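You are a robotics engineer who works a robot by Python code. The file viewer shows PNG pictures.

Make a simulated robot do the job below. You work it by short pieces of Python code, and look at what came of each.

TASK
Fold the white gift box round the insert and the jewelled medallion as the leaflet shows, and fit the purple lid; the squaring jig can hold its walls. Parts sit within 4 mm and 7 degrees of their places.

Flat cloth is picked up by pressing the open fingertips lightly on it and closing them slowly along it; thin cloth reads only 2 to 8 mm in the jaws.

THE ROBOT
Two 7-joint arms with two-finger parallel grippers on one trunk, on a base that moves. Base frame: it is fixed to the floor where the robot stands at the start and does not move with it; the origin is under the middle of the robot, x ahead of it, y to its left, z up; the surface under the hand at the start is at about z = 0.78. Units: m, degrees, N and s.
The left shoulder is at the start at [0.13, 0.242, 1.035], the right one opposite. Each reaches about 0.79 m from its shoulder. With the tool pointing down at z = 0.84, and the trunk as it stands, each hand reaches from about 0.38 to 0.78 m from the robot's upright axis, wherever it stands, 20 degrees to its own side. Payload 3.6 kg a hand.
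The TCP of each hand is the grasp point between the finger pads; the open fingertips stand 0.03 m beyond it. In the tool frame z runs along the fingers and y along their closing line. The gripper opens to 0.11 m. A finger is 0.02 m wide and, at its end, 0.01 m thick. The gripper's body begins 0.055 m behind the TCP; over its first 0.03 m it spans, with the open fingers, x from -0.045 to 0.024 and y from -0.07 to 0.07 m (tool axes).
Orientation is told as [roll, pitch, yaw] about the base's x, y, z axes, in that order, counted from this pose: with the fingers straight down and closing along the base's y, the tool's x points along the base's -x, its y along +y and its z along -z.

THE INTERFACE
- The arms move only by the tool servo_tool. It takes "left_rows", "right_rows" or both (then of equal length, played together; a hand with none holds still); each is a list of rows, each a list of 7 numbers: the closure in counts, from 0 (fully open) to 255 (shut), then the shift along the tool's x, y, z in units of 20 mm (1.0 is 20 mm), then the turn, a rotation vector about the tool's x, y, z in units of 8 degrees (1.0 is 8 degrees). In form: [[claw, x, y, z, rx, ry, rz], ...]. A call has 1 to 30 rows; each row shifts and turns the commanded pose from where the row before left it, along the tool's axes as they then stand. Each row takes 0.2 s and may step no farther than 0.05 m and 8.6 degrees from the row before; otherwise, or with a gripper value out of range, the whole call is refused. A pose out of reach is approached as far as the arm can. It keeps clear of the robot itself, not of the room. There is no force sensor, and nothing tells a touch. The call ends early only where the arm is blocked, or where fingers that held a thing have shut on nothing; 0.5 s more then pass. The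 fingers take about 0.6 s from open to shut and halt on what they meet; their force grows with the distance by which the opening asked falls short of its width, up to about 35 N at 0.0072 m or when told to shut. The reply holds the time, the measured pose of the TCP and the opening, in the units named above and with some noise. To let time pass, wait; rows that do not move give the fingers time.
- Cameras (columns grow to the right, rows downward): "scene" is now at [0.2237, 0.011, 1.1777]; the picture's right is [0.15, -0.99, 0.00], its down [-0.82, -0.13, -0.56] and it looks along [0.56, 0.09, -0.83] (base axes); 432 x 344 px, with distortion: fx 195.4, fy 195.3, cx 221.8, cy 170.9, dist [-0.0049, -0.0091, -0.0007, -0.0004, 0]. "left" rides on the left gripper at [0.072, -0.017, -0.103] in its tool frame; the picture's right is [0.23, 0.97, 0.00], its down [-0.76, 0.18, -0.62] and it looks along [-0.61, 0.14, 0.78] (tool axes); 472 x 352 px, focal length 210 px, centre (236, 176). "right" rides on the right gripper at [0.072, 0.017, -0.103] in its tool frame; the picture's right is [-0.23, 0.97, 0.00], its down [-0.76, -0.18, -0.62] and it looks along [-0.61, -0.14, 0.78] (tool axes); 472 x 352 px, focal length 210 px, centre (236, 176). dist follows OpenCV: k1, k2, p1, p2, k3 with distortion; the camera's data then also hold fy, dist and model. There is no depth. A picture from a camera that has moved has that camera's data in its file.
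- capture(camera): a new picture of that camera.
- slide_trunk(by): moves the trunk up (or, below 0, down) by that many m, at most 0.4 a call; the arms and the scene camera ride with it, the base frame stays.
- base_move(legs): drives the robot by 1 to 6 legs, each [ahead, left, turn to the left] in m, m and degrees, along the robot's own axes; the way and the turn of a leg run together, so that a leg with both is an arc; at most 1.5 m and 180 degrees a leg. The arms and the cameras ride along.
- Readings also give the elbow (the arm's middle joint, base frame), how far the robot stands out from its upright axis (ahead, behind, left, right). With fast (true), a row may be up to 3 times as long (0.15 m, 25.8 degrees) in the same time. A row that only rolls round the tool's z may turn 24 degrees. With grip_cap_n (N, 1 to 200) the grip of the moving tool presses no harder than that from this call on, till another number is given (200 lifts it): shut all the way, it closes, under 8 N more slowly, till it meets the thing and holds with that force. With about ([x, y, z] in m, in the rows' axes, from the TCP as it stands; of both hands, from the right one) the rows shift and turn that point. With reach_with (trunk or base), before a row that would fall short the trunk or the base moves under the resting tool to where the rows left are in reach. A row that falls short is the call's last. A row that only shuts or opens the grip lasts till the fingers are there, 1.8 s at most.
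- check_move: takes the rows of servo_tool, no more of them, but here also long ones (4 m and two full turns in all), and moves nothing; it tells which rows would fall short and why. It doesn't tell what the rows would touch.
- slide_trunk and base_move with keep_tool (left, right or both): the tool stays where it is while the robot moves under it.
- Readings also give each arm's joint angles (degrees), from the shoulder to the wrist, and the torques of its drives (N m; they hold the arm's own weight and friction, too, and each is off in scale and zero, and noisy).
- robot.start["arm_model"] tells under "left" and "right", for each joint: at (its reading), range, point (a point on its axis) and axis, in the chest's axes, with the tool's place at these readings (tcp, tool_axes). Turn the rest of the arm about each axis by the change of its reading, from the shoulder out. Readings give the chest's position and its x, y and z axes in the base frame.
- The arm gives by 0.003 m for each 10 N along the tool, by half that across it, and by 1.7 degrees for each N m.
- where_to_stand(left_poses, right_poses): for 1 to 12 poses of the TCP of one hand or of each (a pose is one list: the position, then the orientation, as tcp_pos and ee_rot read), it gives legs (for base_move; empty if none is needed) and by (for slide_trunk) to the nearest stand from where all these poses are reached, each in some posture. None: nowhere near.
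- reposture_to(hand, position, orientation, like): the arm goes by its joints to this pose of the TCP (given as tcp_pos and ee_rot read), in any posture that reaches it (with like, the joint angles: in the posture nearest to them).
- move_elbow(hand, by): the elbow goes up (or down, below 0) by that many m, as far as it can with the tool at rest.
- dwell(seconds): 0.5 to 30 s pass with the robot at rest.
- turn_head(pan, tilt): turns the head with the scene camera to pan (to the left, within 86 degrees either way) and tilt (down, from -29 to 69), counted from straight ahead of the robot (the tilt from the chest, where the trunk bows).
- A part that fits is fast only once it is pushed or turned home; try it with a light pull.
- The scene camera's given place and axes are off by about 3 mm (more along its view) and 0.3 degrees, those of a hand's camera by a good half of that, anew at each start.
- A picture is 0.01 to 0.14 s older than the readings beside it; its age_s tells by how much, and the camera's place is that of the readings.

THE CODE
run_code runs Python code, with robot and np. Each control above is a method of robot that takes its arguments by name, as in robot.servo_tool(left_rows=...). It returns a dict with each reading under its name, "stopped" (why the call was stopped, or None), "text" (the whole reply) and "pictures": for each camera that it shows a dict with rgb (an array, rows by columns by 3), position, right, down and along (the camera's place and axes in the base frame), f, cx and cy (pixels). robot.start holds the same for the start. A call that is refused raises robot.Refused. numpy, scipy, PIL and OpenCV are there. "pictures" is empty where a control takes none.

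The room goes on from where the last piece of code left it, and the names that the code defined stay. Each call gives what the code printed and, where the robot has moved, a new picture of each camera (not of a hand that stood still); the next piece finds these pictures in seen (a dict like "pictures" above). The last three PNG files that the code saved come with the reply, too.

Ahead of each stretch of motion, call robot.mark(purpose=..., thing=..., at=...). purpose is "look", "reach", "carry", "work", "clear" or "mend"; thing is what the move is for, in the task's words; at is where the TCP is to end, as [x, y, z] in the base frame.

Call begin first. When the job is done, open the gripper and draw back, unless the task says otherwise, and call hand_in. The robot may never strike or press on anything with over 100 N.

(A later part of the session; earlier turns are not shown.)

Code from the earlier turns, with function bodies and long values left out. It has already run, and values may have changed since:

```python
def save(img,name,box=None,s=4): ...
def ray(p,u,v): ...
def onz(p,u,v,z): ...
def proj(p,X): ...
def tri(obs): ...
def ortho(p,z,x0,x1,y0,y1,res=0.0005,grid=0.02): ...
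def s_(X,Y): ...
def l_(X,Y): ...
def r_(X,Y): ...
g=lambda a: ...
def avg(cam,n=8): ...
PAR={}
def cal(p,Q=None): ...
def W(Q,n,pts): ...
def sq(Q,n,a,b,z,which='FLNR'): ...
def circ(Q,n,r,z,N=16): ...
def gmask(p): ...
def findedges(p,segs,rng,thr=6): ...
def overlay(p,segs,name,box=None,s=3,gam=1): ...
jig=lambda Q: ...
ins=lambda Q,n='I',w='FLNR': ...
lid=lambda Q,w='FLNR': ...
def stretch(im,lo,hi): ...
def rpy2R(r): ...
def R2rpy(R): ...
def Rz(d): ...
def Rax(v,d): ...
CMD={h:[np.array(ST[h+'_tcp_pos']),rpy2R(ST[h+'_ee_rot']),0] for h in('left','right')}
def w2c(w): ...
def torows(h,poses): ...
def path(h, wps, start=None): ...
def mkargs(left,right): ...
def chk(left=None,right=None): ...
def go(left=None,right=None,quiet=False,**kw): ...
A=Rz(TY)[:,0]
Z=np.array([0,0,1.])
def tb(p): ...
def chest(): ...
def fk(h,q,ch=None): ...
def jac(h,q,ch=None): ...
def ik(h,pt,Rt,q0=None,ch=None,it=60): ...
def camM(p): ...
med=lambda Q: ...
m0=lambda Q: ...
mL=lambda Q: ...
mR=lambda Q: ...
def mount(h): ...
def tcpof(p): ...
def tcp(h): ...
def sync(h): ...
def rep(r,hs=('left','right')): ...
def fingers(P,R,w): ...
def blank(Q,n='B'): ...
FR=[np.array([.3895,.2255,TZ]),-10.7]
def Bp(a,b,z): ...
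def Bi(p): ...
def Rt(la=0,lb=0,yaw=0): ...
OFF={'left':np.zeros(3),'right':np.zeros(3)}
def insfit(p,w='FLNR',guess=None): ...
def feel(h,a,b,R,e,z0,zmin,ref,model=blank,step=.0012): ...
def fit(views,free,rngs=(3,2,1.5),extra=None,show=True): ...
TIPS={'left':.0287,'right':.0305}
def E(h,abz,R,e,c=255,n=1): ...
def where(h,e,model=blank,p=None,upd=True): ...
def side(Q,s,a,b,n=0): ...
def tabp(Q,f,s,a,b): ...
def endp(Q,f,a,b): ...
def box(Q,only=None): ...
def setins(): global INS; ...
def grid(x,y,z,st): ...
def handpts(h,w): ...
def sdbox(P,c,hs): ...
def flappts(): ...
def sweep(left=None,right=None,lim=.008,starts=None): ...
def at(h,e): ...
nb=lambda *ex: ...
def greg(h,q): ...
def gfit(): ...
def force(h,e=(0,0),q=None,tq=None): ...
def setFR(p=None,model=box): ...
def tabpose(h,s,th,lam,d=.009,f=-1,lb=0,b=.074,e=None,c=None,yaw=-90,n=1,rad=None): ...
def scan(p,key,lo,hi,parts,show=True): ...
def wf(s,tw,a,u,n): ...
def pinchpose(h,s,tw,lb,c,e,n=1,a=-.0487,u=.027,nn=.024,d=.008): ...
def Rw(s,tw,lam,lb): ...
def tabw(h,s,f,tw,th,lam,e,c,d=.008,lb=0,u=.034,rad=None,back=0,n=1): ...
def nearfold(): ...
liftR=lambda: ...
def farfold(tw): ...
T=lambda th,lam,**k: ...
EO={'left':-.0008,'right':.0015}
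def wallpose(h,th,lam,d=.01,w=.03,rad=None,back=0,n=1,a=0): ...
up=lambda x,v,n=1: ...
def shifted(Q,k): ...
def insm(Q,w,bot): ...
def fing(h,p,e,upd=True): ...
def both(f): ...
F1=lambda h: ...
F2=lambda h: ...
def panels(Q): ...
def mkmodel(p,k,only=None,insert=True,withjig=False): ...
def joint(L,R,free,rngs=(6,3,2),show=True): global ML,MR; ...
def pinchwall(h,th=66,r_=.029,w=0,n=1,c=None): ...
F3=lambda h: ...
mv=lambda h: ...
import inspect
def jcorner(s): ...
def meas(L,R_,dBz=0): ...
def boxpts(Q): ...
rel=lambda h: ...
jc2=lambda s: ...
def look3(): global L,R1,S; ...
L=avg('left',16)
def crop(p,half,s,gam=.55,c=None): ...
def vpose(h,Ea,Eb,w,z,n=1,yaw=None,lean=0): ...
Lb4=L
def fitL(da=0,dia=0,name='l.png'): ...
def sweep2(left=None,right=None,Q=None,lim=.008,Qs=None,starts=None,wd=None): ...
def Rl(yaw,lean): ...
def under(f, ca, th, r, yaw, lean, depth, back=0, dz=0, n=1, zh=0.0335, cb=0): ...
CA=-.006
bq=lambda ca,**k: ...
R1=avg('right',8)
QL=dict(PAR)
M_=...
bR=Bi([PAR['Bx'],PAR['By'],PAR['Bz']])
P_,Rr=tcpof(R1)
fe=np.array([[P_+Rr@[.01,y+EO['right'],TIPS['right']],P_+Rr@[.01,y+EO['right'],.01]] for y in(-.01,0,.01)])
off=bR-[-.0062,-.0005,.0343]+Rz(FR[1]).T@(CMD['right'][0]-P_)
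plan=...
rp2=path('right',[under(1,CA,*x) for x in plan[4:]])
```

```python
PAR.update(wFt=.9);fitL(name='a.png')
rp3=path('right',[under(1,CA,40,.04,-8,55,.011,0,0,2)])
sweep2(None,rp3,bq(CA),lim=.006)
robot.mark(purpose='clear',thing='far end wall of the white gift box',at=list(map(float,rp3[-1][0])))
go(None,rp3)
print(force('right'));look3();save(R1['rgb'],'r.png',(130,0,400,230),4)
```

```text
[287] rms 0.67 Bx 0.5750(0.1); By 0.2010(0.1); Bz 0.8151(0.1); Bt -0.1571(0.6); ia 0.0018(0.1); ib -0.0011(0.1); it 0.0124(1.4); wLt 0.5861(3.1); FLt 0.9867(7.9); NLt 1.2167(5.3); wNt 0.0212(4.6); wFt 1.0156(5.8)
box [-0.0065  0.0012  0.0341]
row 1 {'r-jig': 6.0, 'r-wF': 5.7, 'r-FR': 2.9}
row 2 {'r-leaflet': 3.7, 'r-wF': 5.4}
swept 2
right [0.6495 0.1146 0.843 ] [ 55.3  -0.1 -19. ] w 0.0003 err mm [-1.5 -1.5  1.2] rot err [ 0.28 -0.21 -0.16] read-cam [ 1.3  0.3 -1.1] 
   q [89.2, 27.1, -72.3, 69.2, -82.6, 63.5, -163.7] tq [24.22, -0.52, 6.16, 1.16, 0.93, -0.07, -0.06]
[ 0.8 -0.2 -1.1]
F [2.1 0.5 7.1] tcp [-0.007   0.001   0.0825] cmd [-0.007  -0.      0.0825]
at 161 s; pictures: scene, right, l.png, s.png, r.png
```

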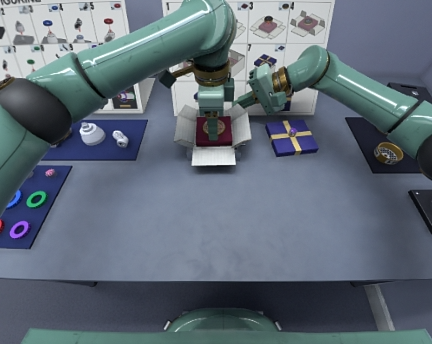

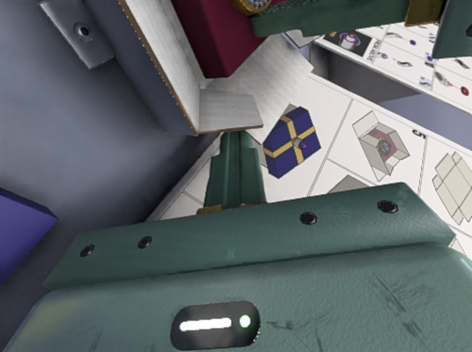

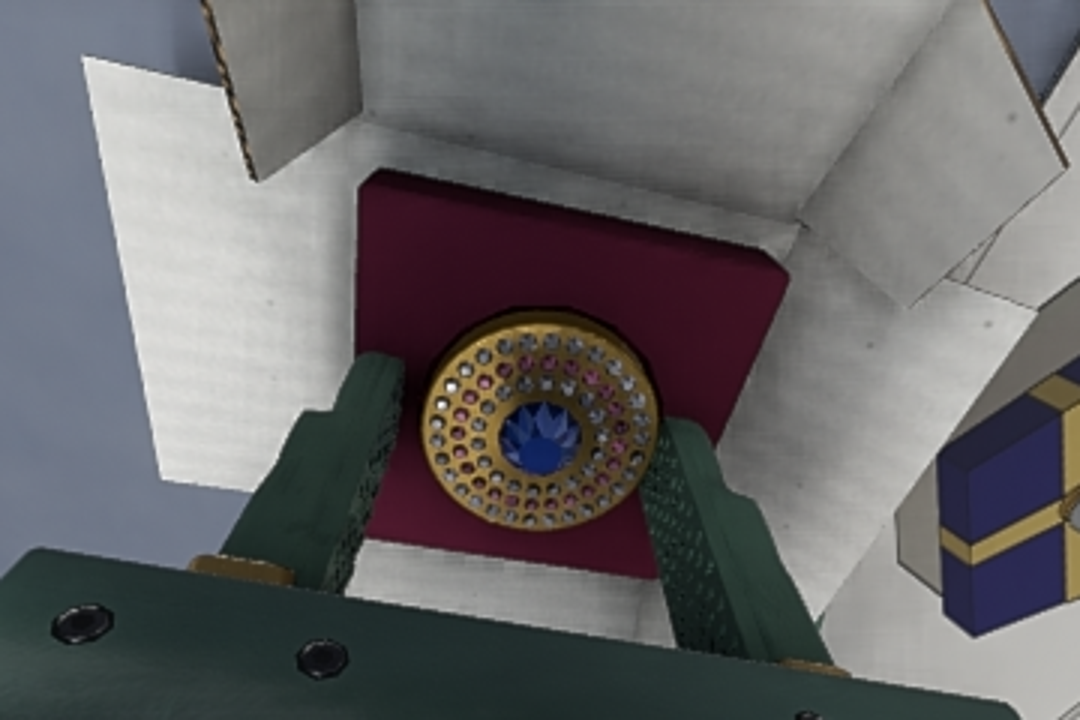

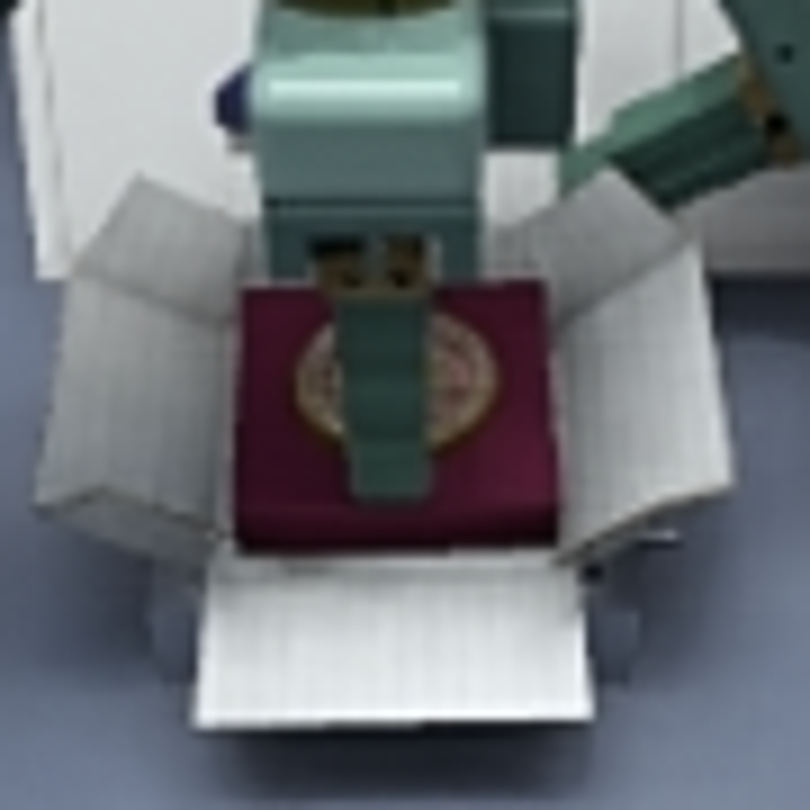

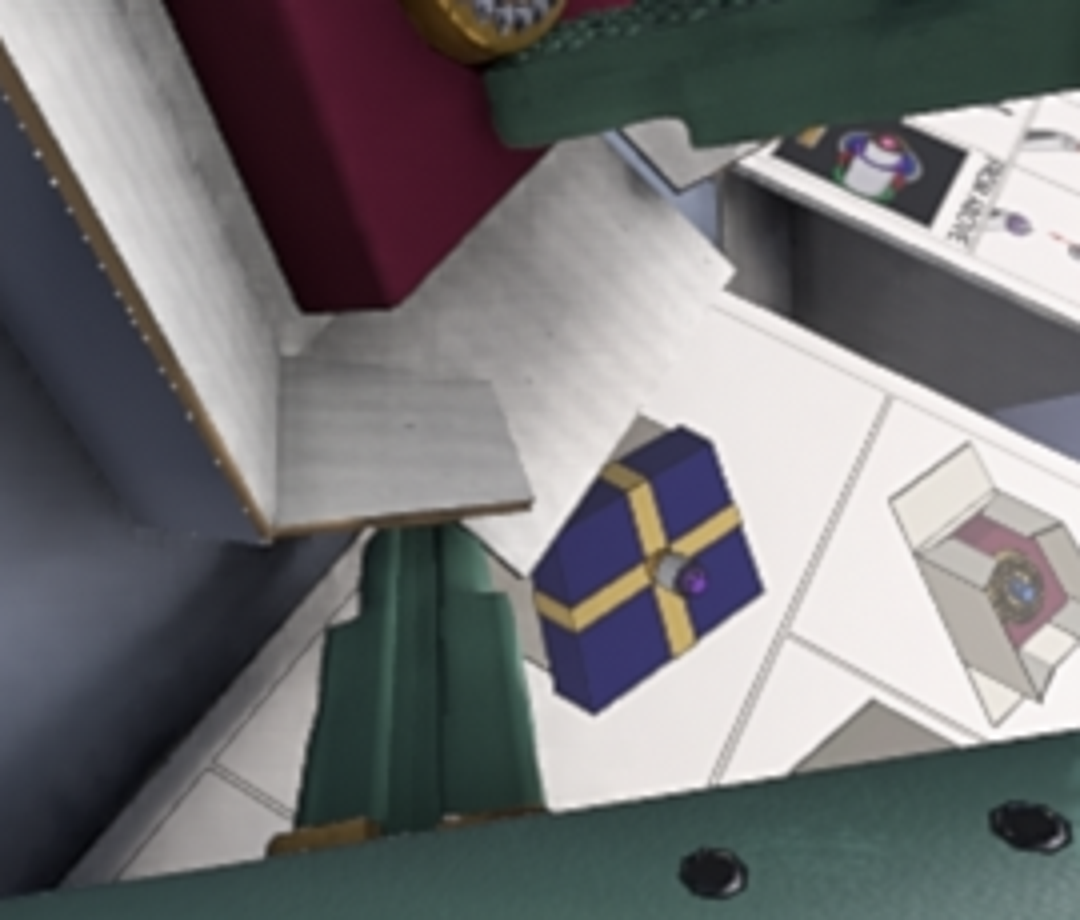

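```python
PAR.update(wFt=.65,FLt=.85);fitL(name='a.png');QL=dict(PAR)
for rg in((8,5,3),(4,3,2),(2,1.5)):
    M_=mkmodel(R1,'dR',only=['wR','FR','wF']);fit([(R1,M_)],['Bx','By','Bz','wRt','FRt','wFt'],rg,show=rg[0]==2)
P_,Rr=tcpof(R1);T0,Pn=panels(PAR);T=Pn['wF'][0]
print([(T[0].T@(P_+Rr@[.01,.01+EO['right'],z]-T[1])).round(4) for z in(.0295,.025,.02,.015)])
overlay(R1,M_(PAR),'r.png',(180,60,330,190),7)
PAR.update(Bx=QL['Bx'],By=QL['By'],Bz=QL['Bz'])
```

```text
[294] rms 0.62 Bx 0.5748(0.1); By 0.2000(0.1); Bz 0.8148(0.1); Bt -0.1684(0.5); ia 0.0014(0.1); ib -0.0008(0.1); it 0.0191(1.4); wLt 0.5649(2.8); FLt 0.8549(5.9); NLt 1.2331(4.9); wNt 0.0489(4.7); wFt 0.6402(14.9)
box [-0.0065  0.0001  0.0338]
[151] rms 0.61 Bx 0.5769(0.2); By 0.2017(0.2); Bz 0.8173(0.2); wRt 0.6719(1.2); FRt 1.1413(4.5); wFt 0.6873(4.7)
[array([ 0.0859, -0.0417, -0.0056]), array([ 0.087 , -0.0453, -0.0033]), array([ 0.0883, -0.0494, -0.0006]), array([ 0.0896, -0.0534,  0.002 ])]
at 161 s; pictures: a.png, r.png
```

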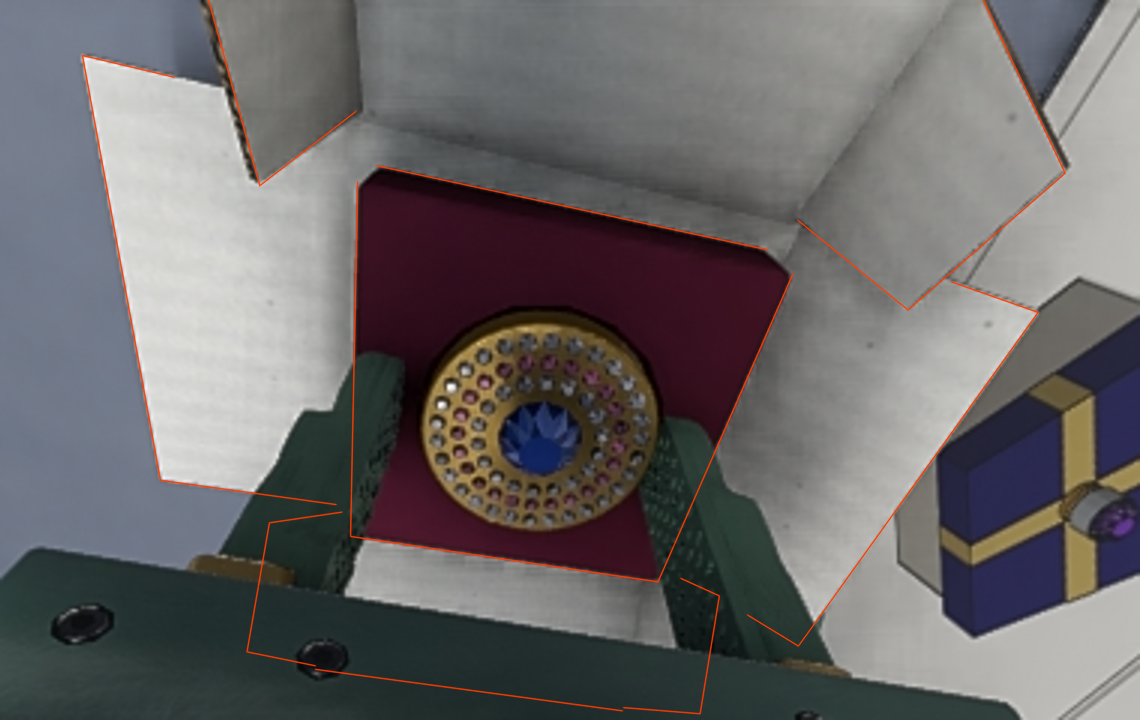

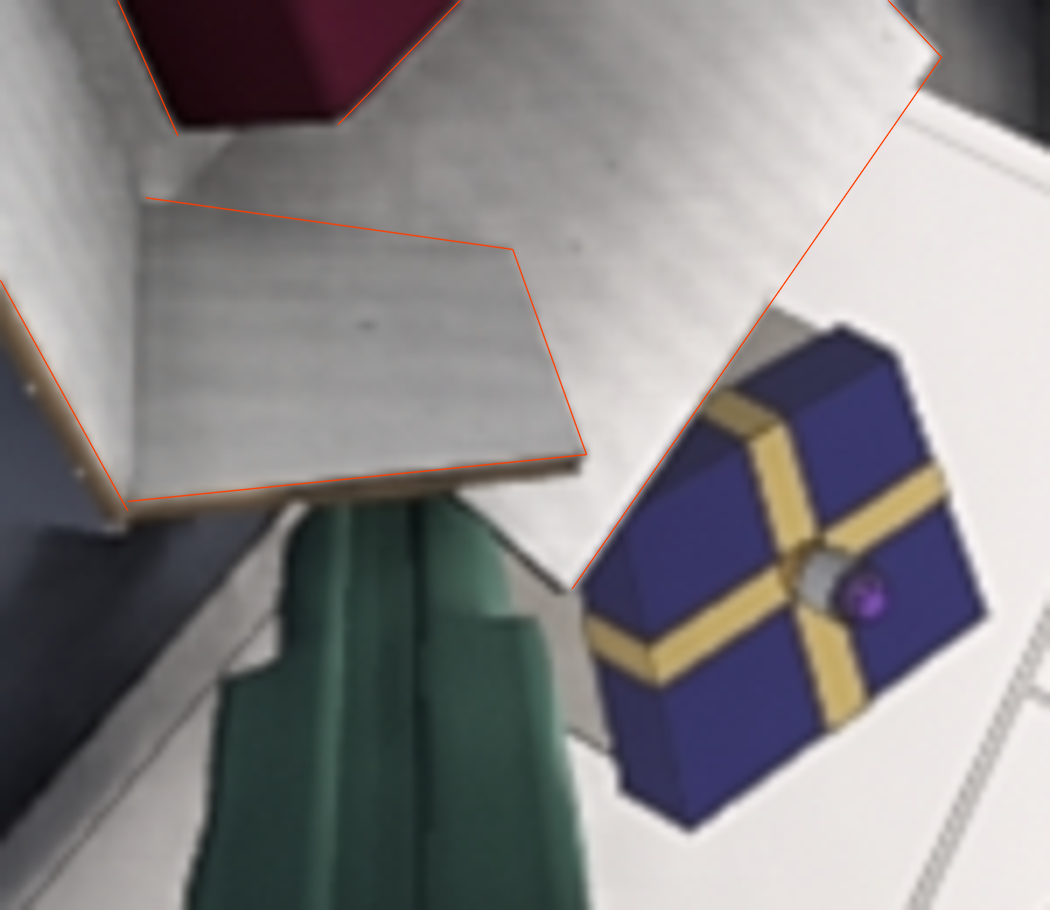

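```python
plan=[(56,.040,-7,57,.015),(70,.041,-7,59,.016),(79,.041,-7,60,.016),(86,.041,-7,60,.016)]
rp2=path('right',[under(1,CA,*x) for x in plan])
sweep2(None,rp2,bq(CA),Qs=[{'wFt':np.radians(x[0]-5),'FRt':max(1.15,np.radians(x[0]-6))} for x in plan],lim=.02);chk(None,rp2)
robot.mark(purpose='work',thing='fold up the far end wall of the white gift box',at=list(map(float,rp2[-1][0])))
go(path('left',[(CMD['left'][0]-Z*.001,None,None)]),rp2)
print(force('right'));look3();save(R1['rgb'],'r.png',(130,0,400,230),4)
PAR.update(wFt=1.35,FLt=1.33);fitL()
```

```text
row 1 {'r-jig': 8.9, 'r-leaflet': 9.6, 'r-wF': 1.2, 'r-wR': 17.6, 'r-FR': 8.1}
row 2 {'r-jig': 13.9, 'r-leaflet': 17.4, 'r-wF': 0.9, 'r-wR': 9.6, 'r-FR': 0.4}
row 3 {'r-insert': 14.7, 'r-jig': 15.8, 'r-wF': 0.2, 'r-wR': 3.8, 'r-FR': 0.4}
row 4 {'r-insert': 9.8, 'r-jig': 16.5, 'r-wF': 0.4, 'r-wR': 2.7, 'r-FR': 0.1, 'hands': 18.2}
swept 4
every row is in reach
left [0.5748 0.1999 0.8641] [  -0.7    0.2 -100.9] w 0.0598 err mm [ 0.4 -0.   1.6] rot err [ 0.12  0.22 -0.27] read-cam [ 1.9 -0.5 -0.2] 
   q [100.3, 10.5, -74.7, 78.2, 125.7, -127.9, 21.3] tq [12.52, -0.94, 4.47, 1.32, 0.03, 0.24, 0.15]
right [0.6257 0.1223 0.8535] [ 60.1  -0.1 -18.2] w 0.0003 err mm [-0.1 -3.2  0.3] rot err [ 0.02 -0.13 -0.38] read-cam [ 1.2  0.8 -0.3] 
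   q [85.8, 31.0, -69.4, 77.9, -80.9, 59.7, -161.4] tq [20.77, -1.2, 5.54, 2.75, 1.24, 0.2, -0.06]
[ 2.7 -3.1  0.2]
F [0.2 1.7 9.4] tcp [-0.0065  0.0002  0.0831] cmd [-0.007  -0.      0.0815]
[267] rms 0.74 Bx 0.5746(0.1); By 0.1978(0.1); Bz 0.8150(0.1); Bt -0.1910(0.8); ia 0.0015(0.1); ib 0.0000(0.1); it 0.0321(1.5); wLt 0.5441(3.8); FLt 1.3513(6.0); NLt 1.1725(5.3); wNt 0.0828(5.0); wFt 1.4627(2.5)
box [-0.0063 -0.002   0.034 ]
at 163 s; pictures: scene, right, s.png, r.png, l.png
```

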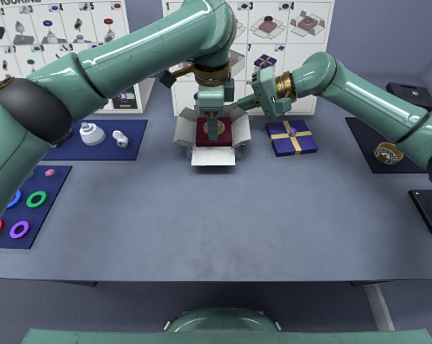

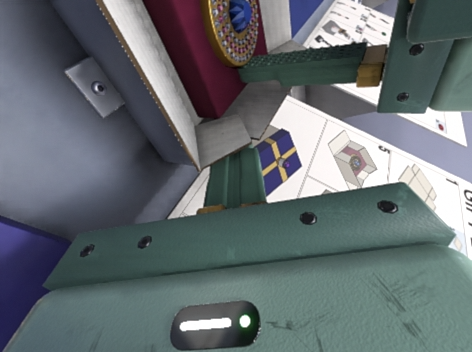

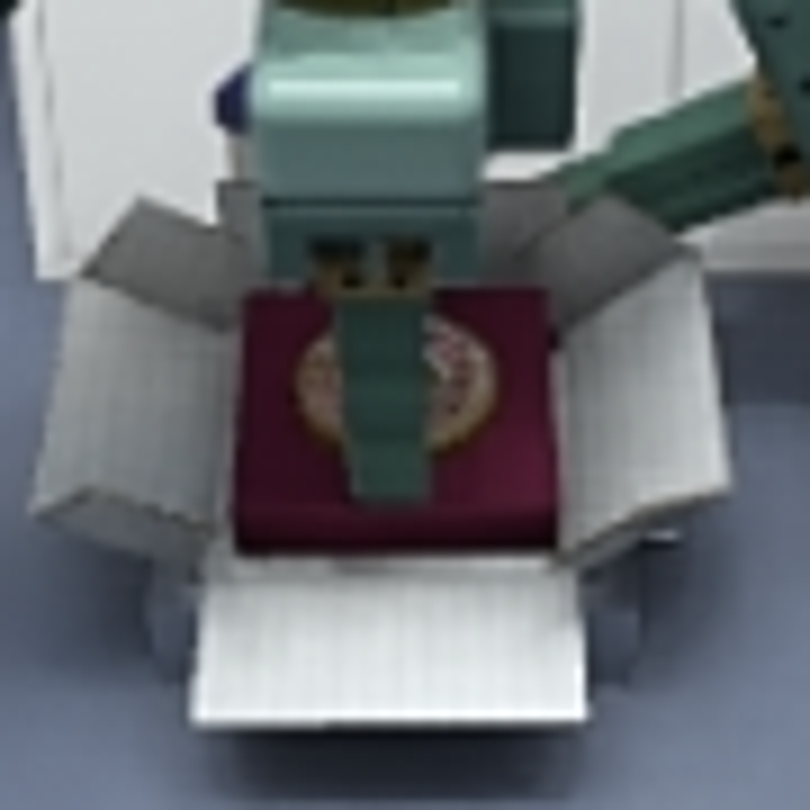

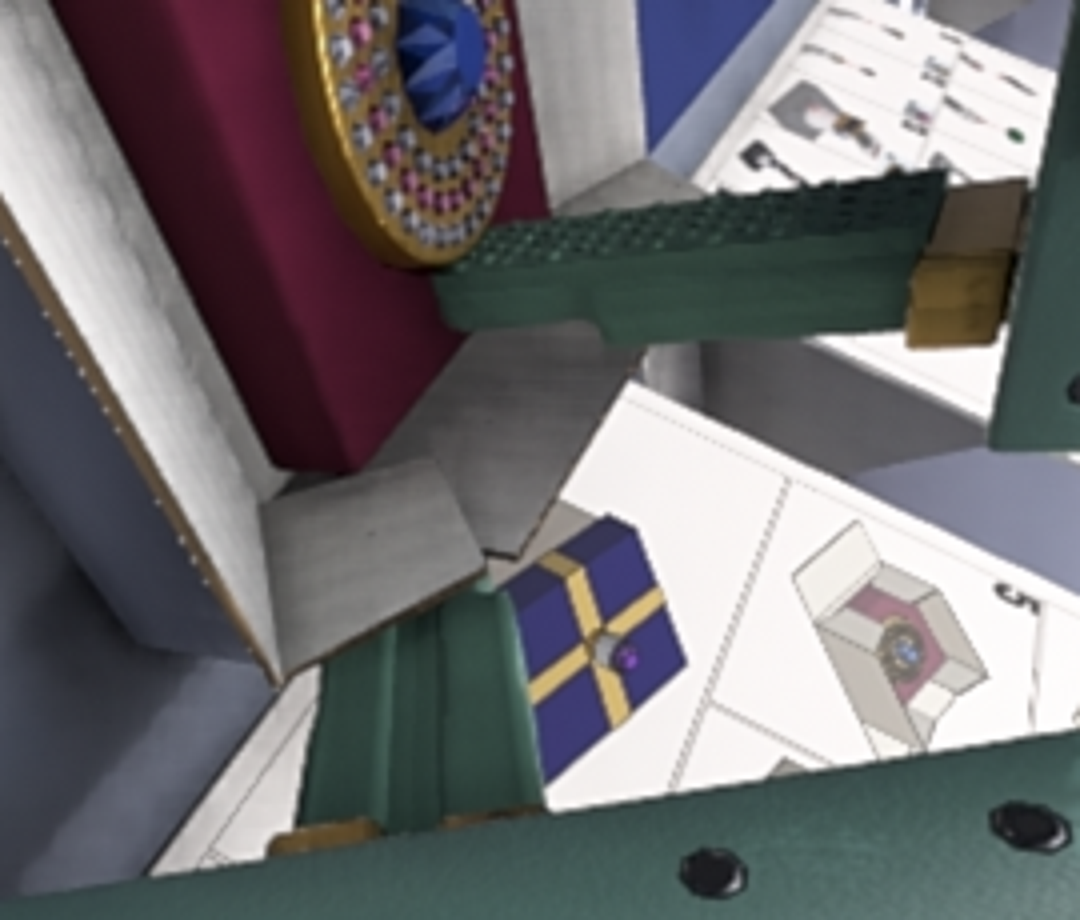

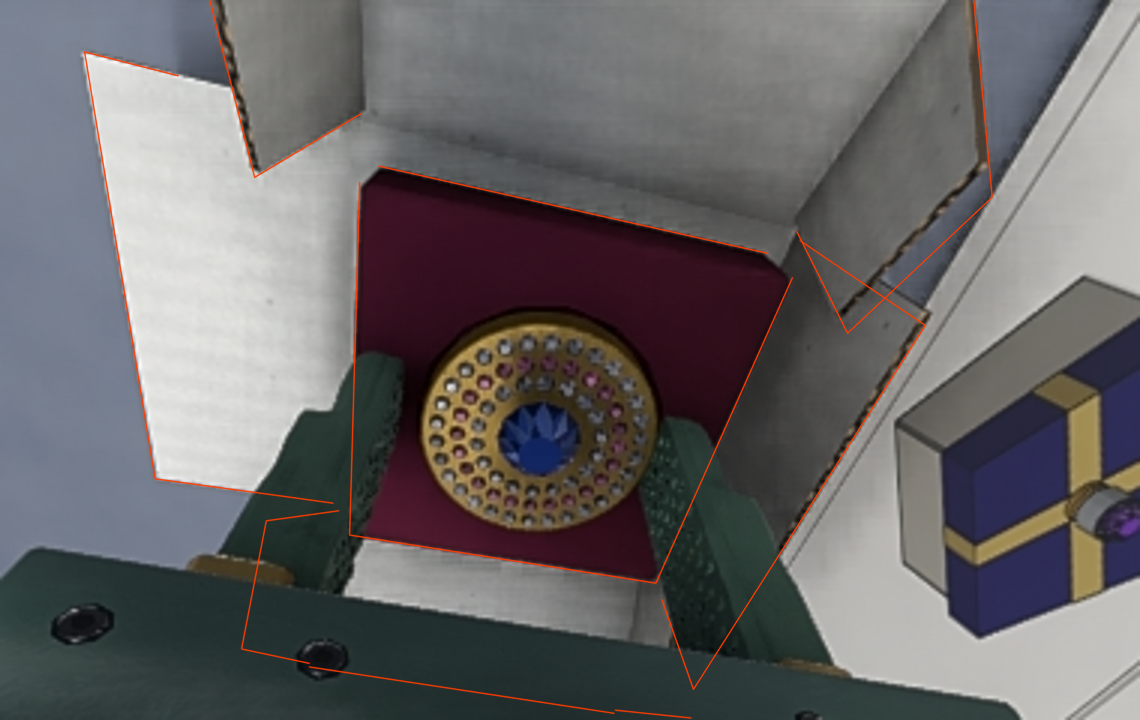

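```python
def front(th,r,lean,depth=0,back=0,dz=0,n=1,ca=0,zh=.0335,yaw=-85):
    R=Rl(yaw,lean);z=Rz(FR[1]).T@R[:,2];t=np.radians(th)
    C=np.array([ca-(.05+r*np.cos(t)+.0008*np.sin(t)),0,zh+r*np.sin(t)-.0008*np.cos(t)+dz])
    return E('right',C+z*(depth-back),R,(0,.01+EO['right']),255,n)
rpa=path('right',[under(1,CA,70,.041,-7,59,.015),under(1,CA,54,.041,-7,58,.013),under(1,CA,40,.040,-8,56,.010),under(1,CA,33,.038,-8,55,.004),under(1,CA,33,.038,-10,54,.0,.015)])
rpb=path('right',[E('right',(.075,-.112,.078),Rl(-20,52),(0,0),255,2),E('right',(-.04,-.135,.075),Rl(-48,50),(0,0),255,4),E('right',(-.12,-.06,.055),Rl(-72,50),(0,0),255,3),front(0,.049,50,.010,.025,-.003,2)],start=rpa[-1])
lpa=path('left',[(CMD['left'][0]+Z*.0012,None,None,5)]);lpb=path('left',[(lpa[-1][0]+A*.007-Z*.0007,None,None,4)],start=lpa[-1])
Q=dict(bq(CA),wFt=.6,FLt=.87,FRt=1.15)
sweep2(None,rpa+rpb,Q,lim=.01);chk(lpa+lpb,rpa+rpb)
robot.mark(purpose='clear',thing='far end wall of the white gift box',at=list(map(float,rpa[-1][0])))
go(lpa,rpa)
look3();save(R1['rgb'],'r.png',(130,0,400,230),4)
PAR.update(wFt=.6,FLt=.9,wLt=.5,NLt=1.23);fitL()
```

```text
row 1 {'r-wF': 0.5, 'r-wR': 4.0, 'r-FR': 0.3}
row 2 {'r-leaflet': 7.9, 'r-wF': 0.4, 'r-FR': 3.5}
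row 3 {'r-jig': 9.0, 'r-leaflet': 3.2, 'r-wF': 0.2}
row 4 {'r-jig': 9.5, 'r-leaflet': 2.9, 'r-wF': 0.9}
row 5 {'r-jig': 9.9, 'r-leaflet': 6.0, 'r-wF': 1.7}
row 17 {'r-wN': 7.3}
swept 17
right hand would fall short: row 13, 14, 15, 16, 17 (row 13: joint 5 at its end (1 is at the shoulder); short by 0.023 m and 4.0 degrees; another posture of the arm reaches the last pose; with reach_with the robot looks for a place from which the rows are in reach)
left [0.5749 0.1996 0.864 ] [  -0.6    0.1 -100.9] w 0.0599 err mm [ 0.5 -0.4  0.4] rot err [ 0.03  0.17 -0.24] read-cam [ 1.9 -0.7 -0.3] 
   q [100.3, 10.5, -74.7, 78.1, 125.6, -127.8, 21.3] tq [14.37, -0.84, 4.76, 1.13, 0.08, 0.21, 0.2]
right [0.6421 0.0964 0.8523] [ 54.5   0.2 -21. ] w 0.0003 err mm [-1.7  0.1 -0.1] rot err [ 0.59  0.03 -0.24] read-cam [ 1.1 -0.9 -0.2] 
   q [89.9, 31.0, -72.3, 73.6, -83.9, 63.2, -159.5] tq [22.66, 0.01, 6.31, 0.89, 0.72, -0.08, -0.07]
F [0.5 1.2 7.2] tcp [-0.0064 -0.0003  0.083 ] cmd [-0.007  -0.      0.0827]
[281] rms 0.71 Bx 0.5740(0.1); By 0.1979(0.1); Bz 0.8134(0.1); Bt -0.1893(0.6); ia 0.0019(0.1); ib -0.0009(0.1); it 0.0249(1.5); wLt 0.6695(3.0); FLt 0.8591(6.9); NLt 1.2642(4.5); wNt 0.1356(5.4); wFt 0.5065(8.1)
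box [-0.0069 -0.002   0.0324]
at 164 s; pictures: scene, right, s.png, r.png, l.png
```

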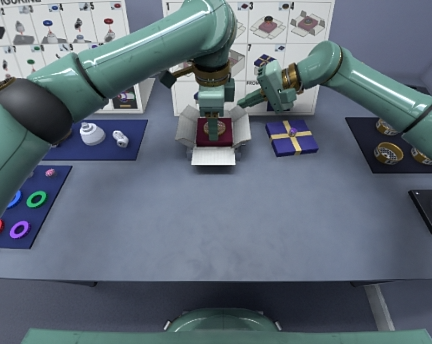

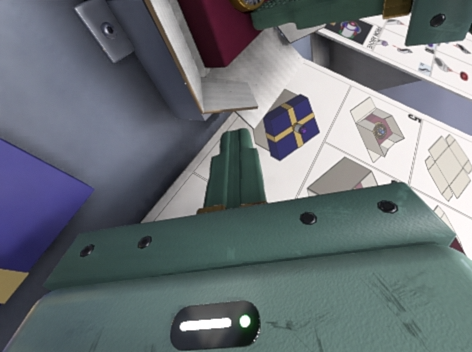

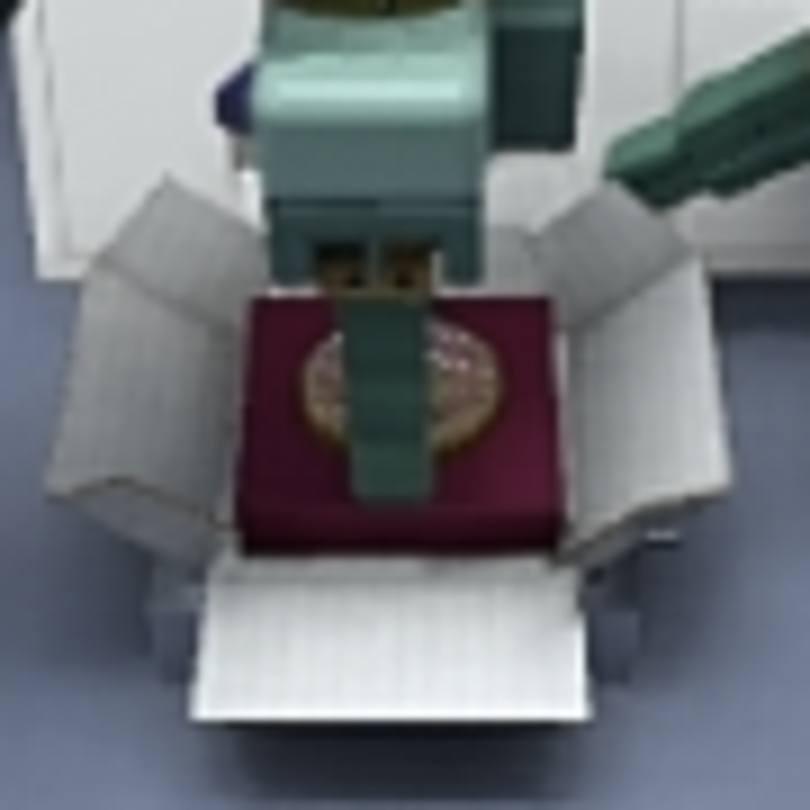

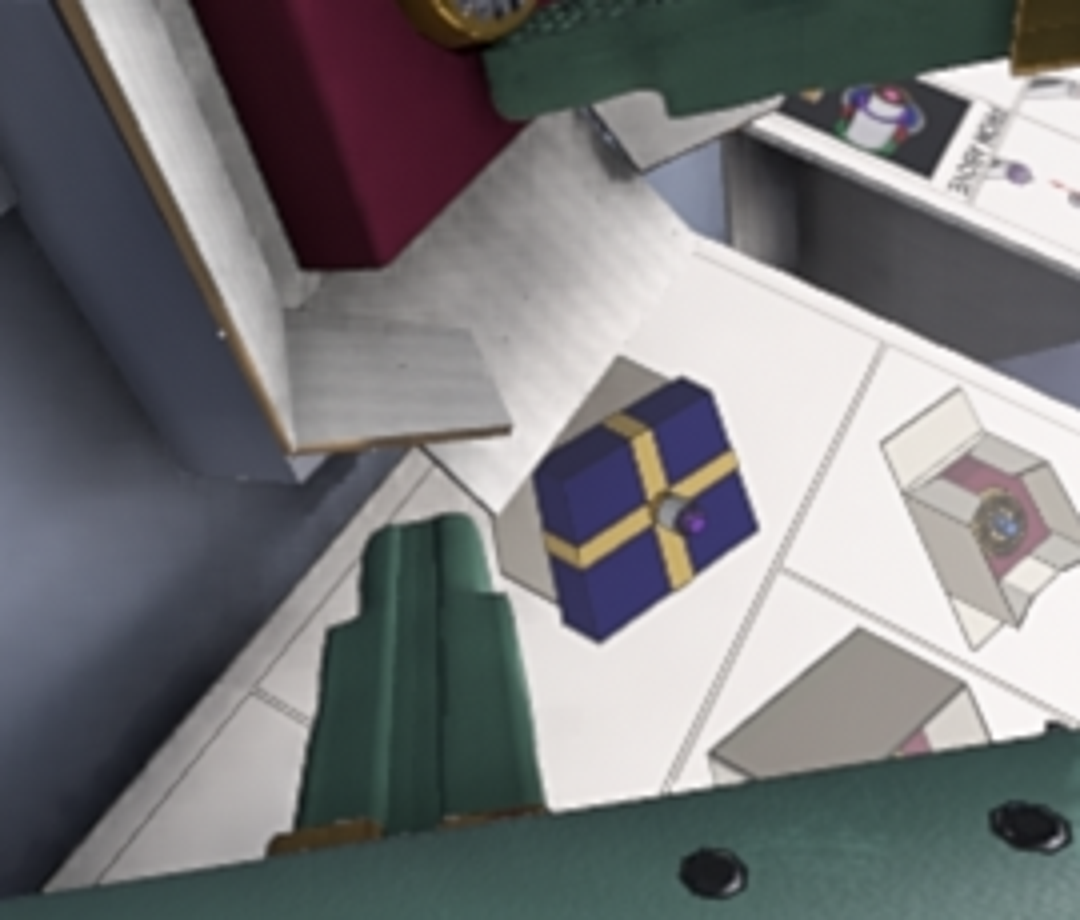

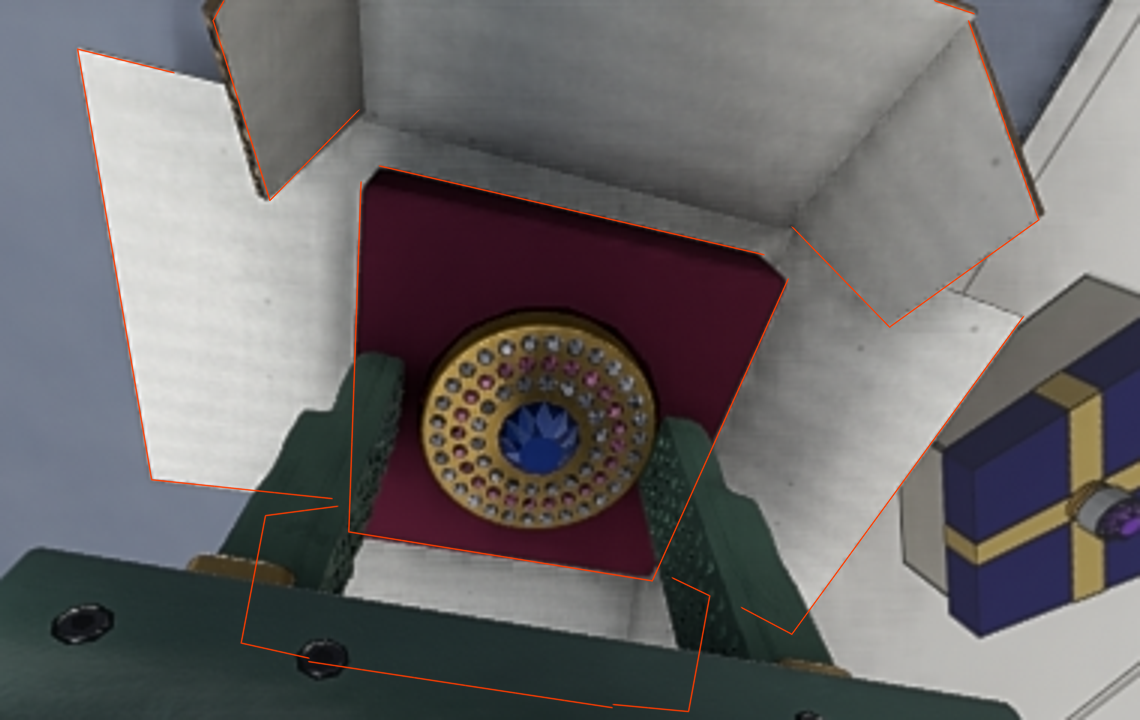

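```python
rpb=path('right',[E('right',(.07,-.115,.07),Rl(-12,52),(0,0),255,2),E('right',(-.06,-.122,.066),Rl(-14,48),(0,0),255,4),E('right',(-.093,-.100,.06),Rl(-14,47),(0,0),255,1),under(-1,0,0,.036,-14,46,.009,.025,-.002,1)])
lpb=path('left',[(CMD['left'][0]+A*.007-Z*.0007,None,None,4)])
Q=dict(bq(-.003),wFt=.52)
sweep2(None,rpb,Q,lim=.012)
plan=[(0,.036,-14,46,.010,0,-.002),(10,.036,-14,47,.011),(22,.037,-13,49,.012),(35,.038,-12,52,.014),(48,.039,-11,55,.015),(61,.040,-10,57,.016),(73,.041,-10,59,.016),(84,.041,-10,60,.016)]
rp2=path('right',[under(-1,0,*x) for x in plan],start=rpb[-1])
sweep2(None,rp2,bq(0),Qs=[{'wNt':np.radians(x[0])} for x in plan],starts={'left':lpb[-1],'right':rpb[-1]},lim=.015);chk(lpb,rpb+rp2)
```

```text
row 10 {'r-wN': 11.4}
swept 10
row 1 {'r-table': 9.4, 'r-wN': 0.9}
row 2 {'r-wN': 0.8}
row 3 {'r-wN': 1.4}
row 4 {'r-wN': 1.4}
row 5 {'r-jig': 11.4, 'r-wN': 1.1, 'r-NR': 14.5}
row 6 {'r-jig': 10.7, 'r-wN': 1.4, 'r-NR': 6.8}
row 7 {'r-jig': 14.6, 'r-wN': 1.2, 'r-NR': 0.2}
row 8 {'r-insert': 9.6, 'r-wN': 0.6, 'r-wR': 10.6, 'r-NR': 0.2}
swept 8
every row is in reach
at 164 s; pictures: scene
```

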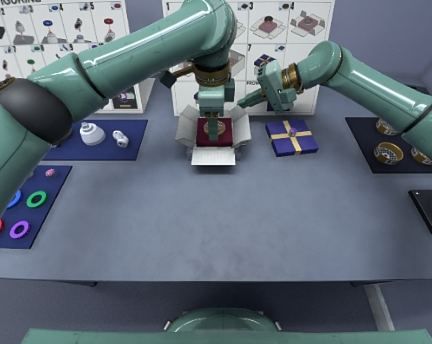

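```python
robot.mark(purpose='reach',thing='near end wall of the white gift box',at=list(map(float,rp2[0][0])))
go(lpb,rpb)
look3()
def fitL(da=0,dia=0,name='l.png',more=[]):
    PAR['Bx']+=da*A[0];PAR['By']+=da*A[1];PAR['ia']+=dia
    for rg in((10,7,4),(5,3,2),(2,1.5)):
        M_=mkmodel(L,'dL');fit([(L,M_)],['Bx','By','Bz','Bt','ia','ib','it','wLt','FLt','NLt','wNt','wFt']+more,rg,show=rg[0]==2)
    overlay(L,M_(PAR),name,(60,0,440,240),3);print('box',Bi([PAR['Bx'],PAR['By'],PAR['Bz']]))
PAR['pit']=.03;fitL(.006,more=['pit'])
overlay(R1,np.concatenate([mkmodel(R1,'dR')(PAR),jig(PAR)]),'r.png',(130,0,440,230),3)
```

```text
left [0.5813 0.1984 0.8618] [  -0.3    0.1 -100.8] w 0.0601 err mm [ 0.1 -0.2 -1.2] rot err [ 0.   -0.09 -0.18] read-cam [ 1.1 -0.4  1. ] 
   q [99.9, 9.7, -74.3, 75.9, 124.4, -127.6, 19.6] tq [14.95, -0.61, 5.19, 0.7, -0.17, -0.23, 0.0]
right [0.4643 0.137  0.8364] [ 46.4   0.  -25.2] w 0.0003 err mm [ 0.2 -0.4  0.4] rot err [ 0.37 -0.12 -0.38] read-cam [ 0.3 -0.1 -1.2] 
   q [87.9, 49.3, -80.7, 124.4, -116.4, 53.7, -106.7] tq [16.37, 0.5, 5.98, 0.84, 0.03, -0.42, 0.01]
F [ 0.1 -0.8  5.3] tcp [ 0.0003 -0.0004  0.0805] cmd [ 0.    -0.     0.082]
[272] rms 0.62 Bx 0.5790(0.1); By 0.1962(0.1); Bz 0.8121(0.1); Bt -0.1900(0.8); ia 0.0045(0.1); ib 0.0026(0.1); it 0.0067(1.5); wLt 0.7588(3.2); FLt 0.7175(6.9); NLt 1.1995(4.8); wNt 0.0832(7.6); wFt 0.7253(198.4); pit 0.0293(2.4)
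box [-0.0017 -0.0028  0.0311]
at 168 s; pictures: scene, right, left, s.png, l.png, r.png
```

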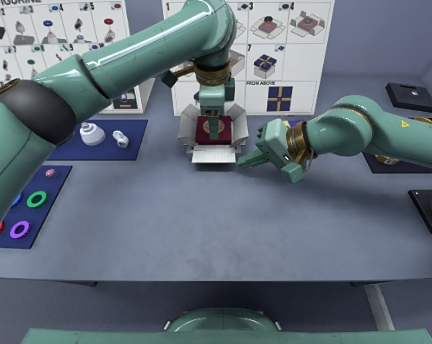

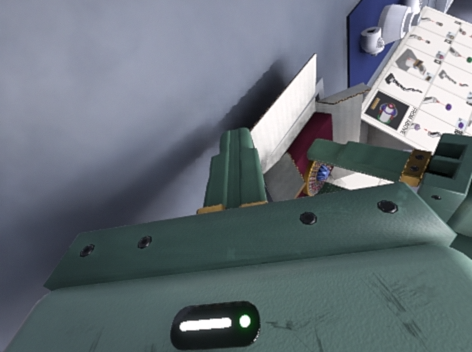

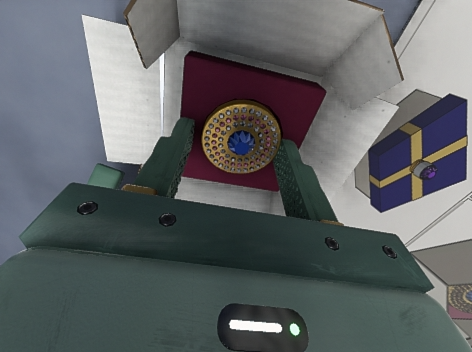

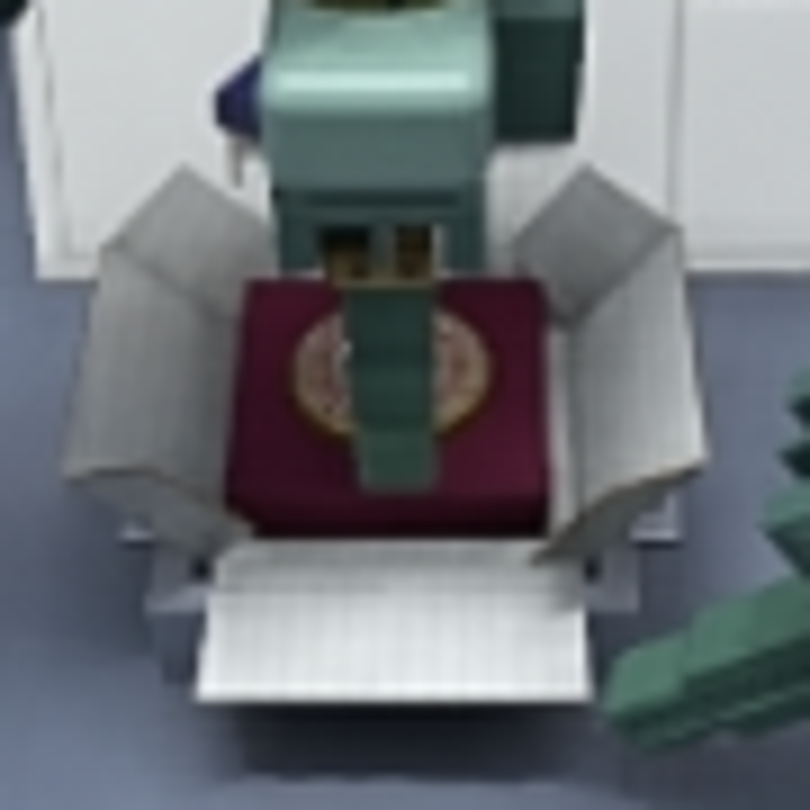

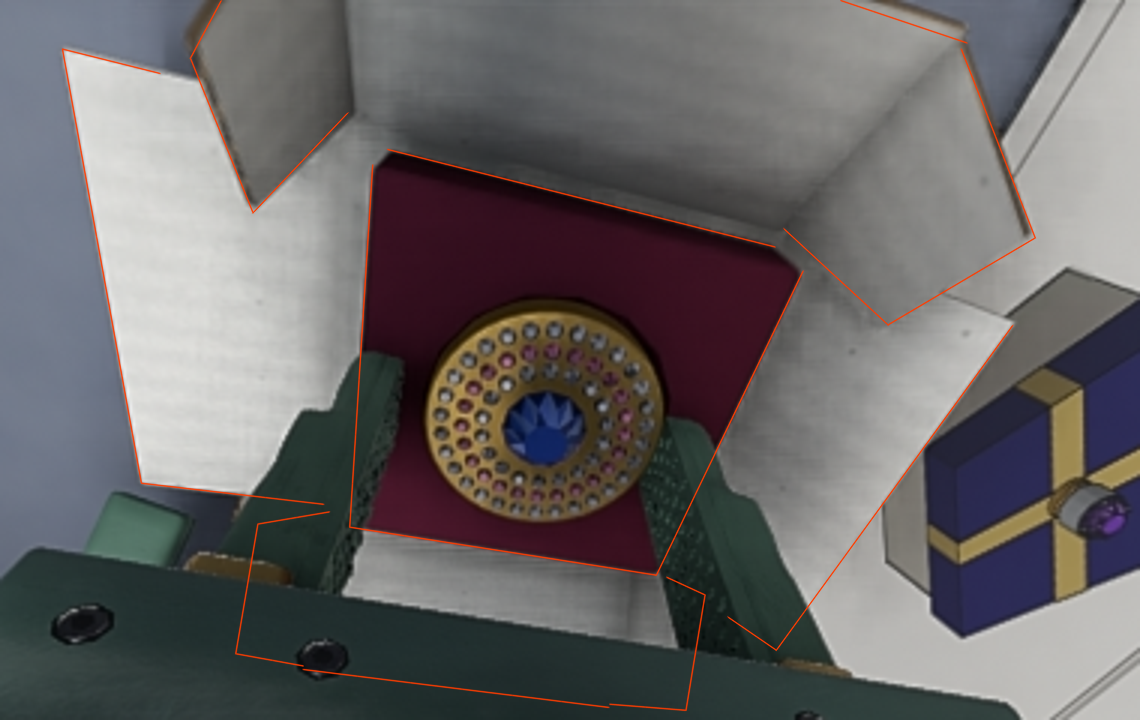

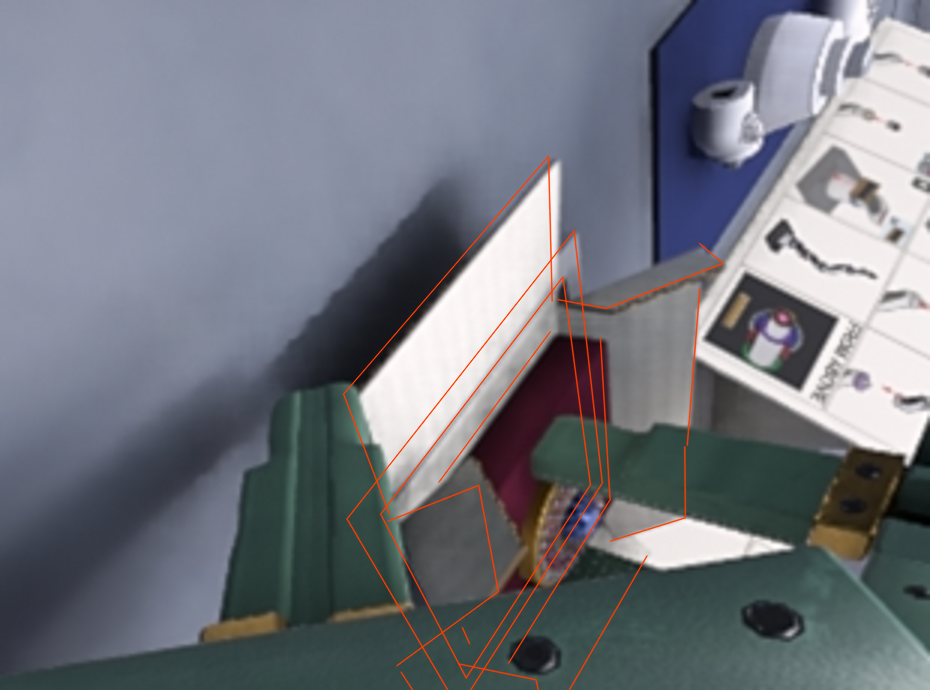

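```python
fr=[robot.capture(camera='left') for i in range(4)]
print([f['text'][:40] for f in fr])
ims=[f['pictures']['left']['rgb'][0:220,70:420] for f in fr]
save(np.vstack([np.hstack(ims[:2]),np.hstack(ims[2:])]),'a.png',None,2)
```

```text
['taken', 'taken', 'taken', 'taken']
at 170 s; pictures: a.png
```

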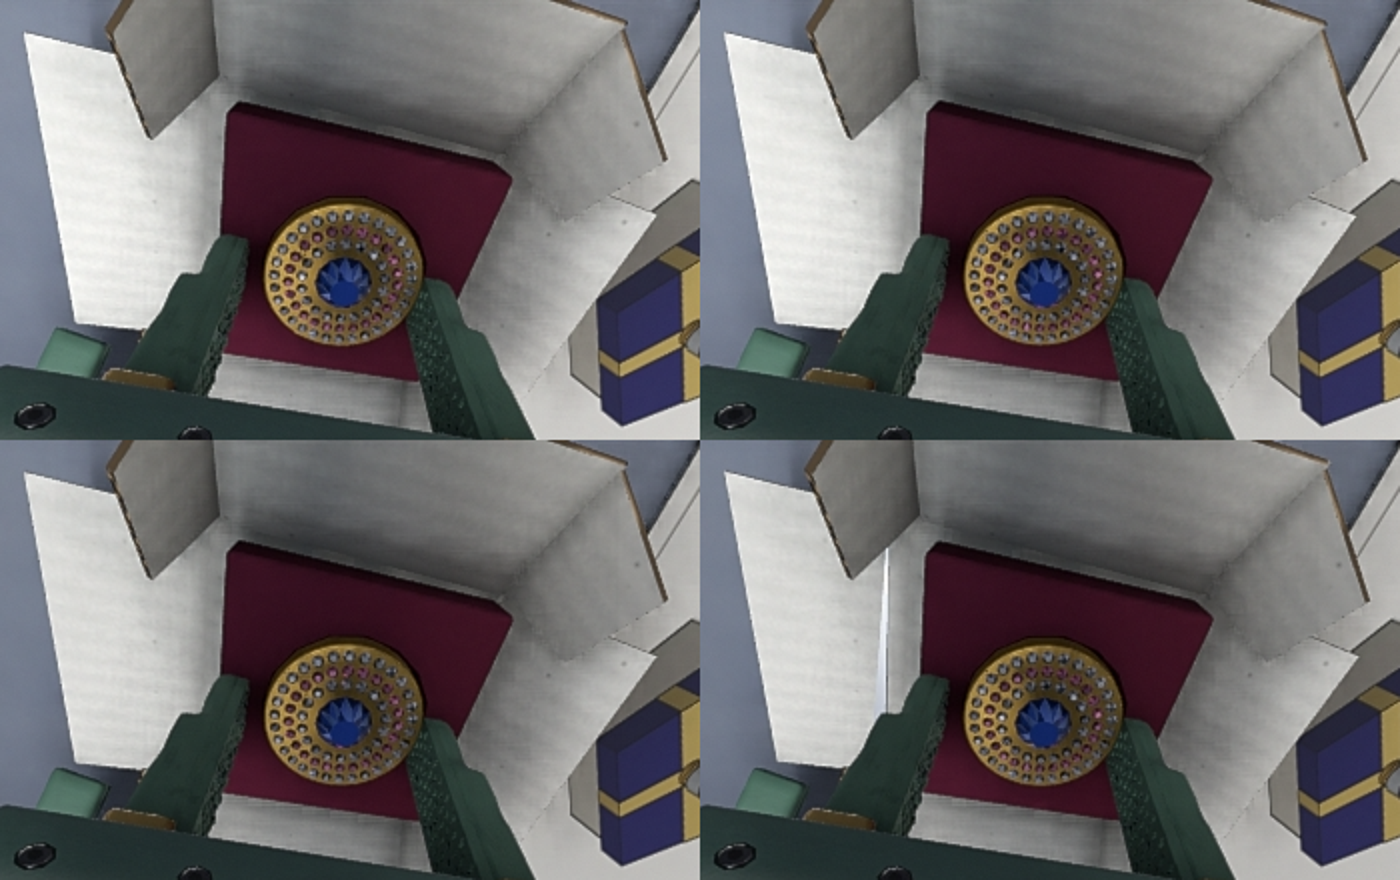

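```python
OFF['right']=np.array([.001,.002,.0005])
plan=[(4,.036,-14,46,.011),(18,.037,-13,49,.012),(33,.038,-12,52,.014),(48,.039,-11,55,.015),(61,.040,-10,57,.016),(73,.041,-10,59,.016),(84,.041,-10,60,.016)]
rp2=path('right',[under(-1,0,*x,zh=.0315) for x in plan])
robot.mark(purpose='work',thing='fold up the near end wall of the white gift box',at=list(map(float,rp2[-1][0])))
go(None,rp2[:4])
print(force('right'));look3();save(R1['rgb'],'r.png',(130,0,440,230),3)
```

```text
right [0.4799 0.1515 0.841 ] [ 55.2   0.2 -22. ] w 0.0003 err mm [-1.8 -0.7  0.7] rot err [ 0.23  0.13 -0.18] read-cam [ 1.5  0.4 -0.7] 
   q [83.5, 47.6, -77.7, 119.4, -106.4, 44.8, -116.6] tq [16.59, -0.18, 7.01, 1.21, 0.29, -0.87, -0.1]
[-0.5 -2.1 -0.9]
F [-1.4  1.2  2.1] tcp [-0.0007 -0.0004  0.079 ] cmd [ 0.    -0.     0.082]
at 171 s; pictures: scene, right, l.png, s.png, r.png
```

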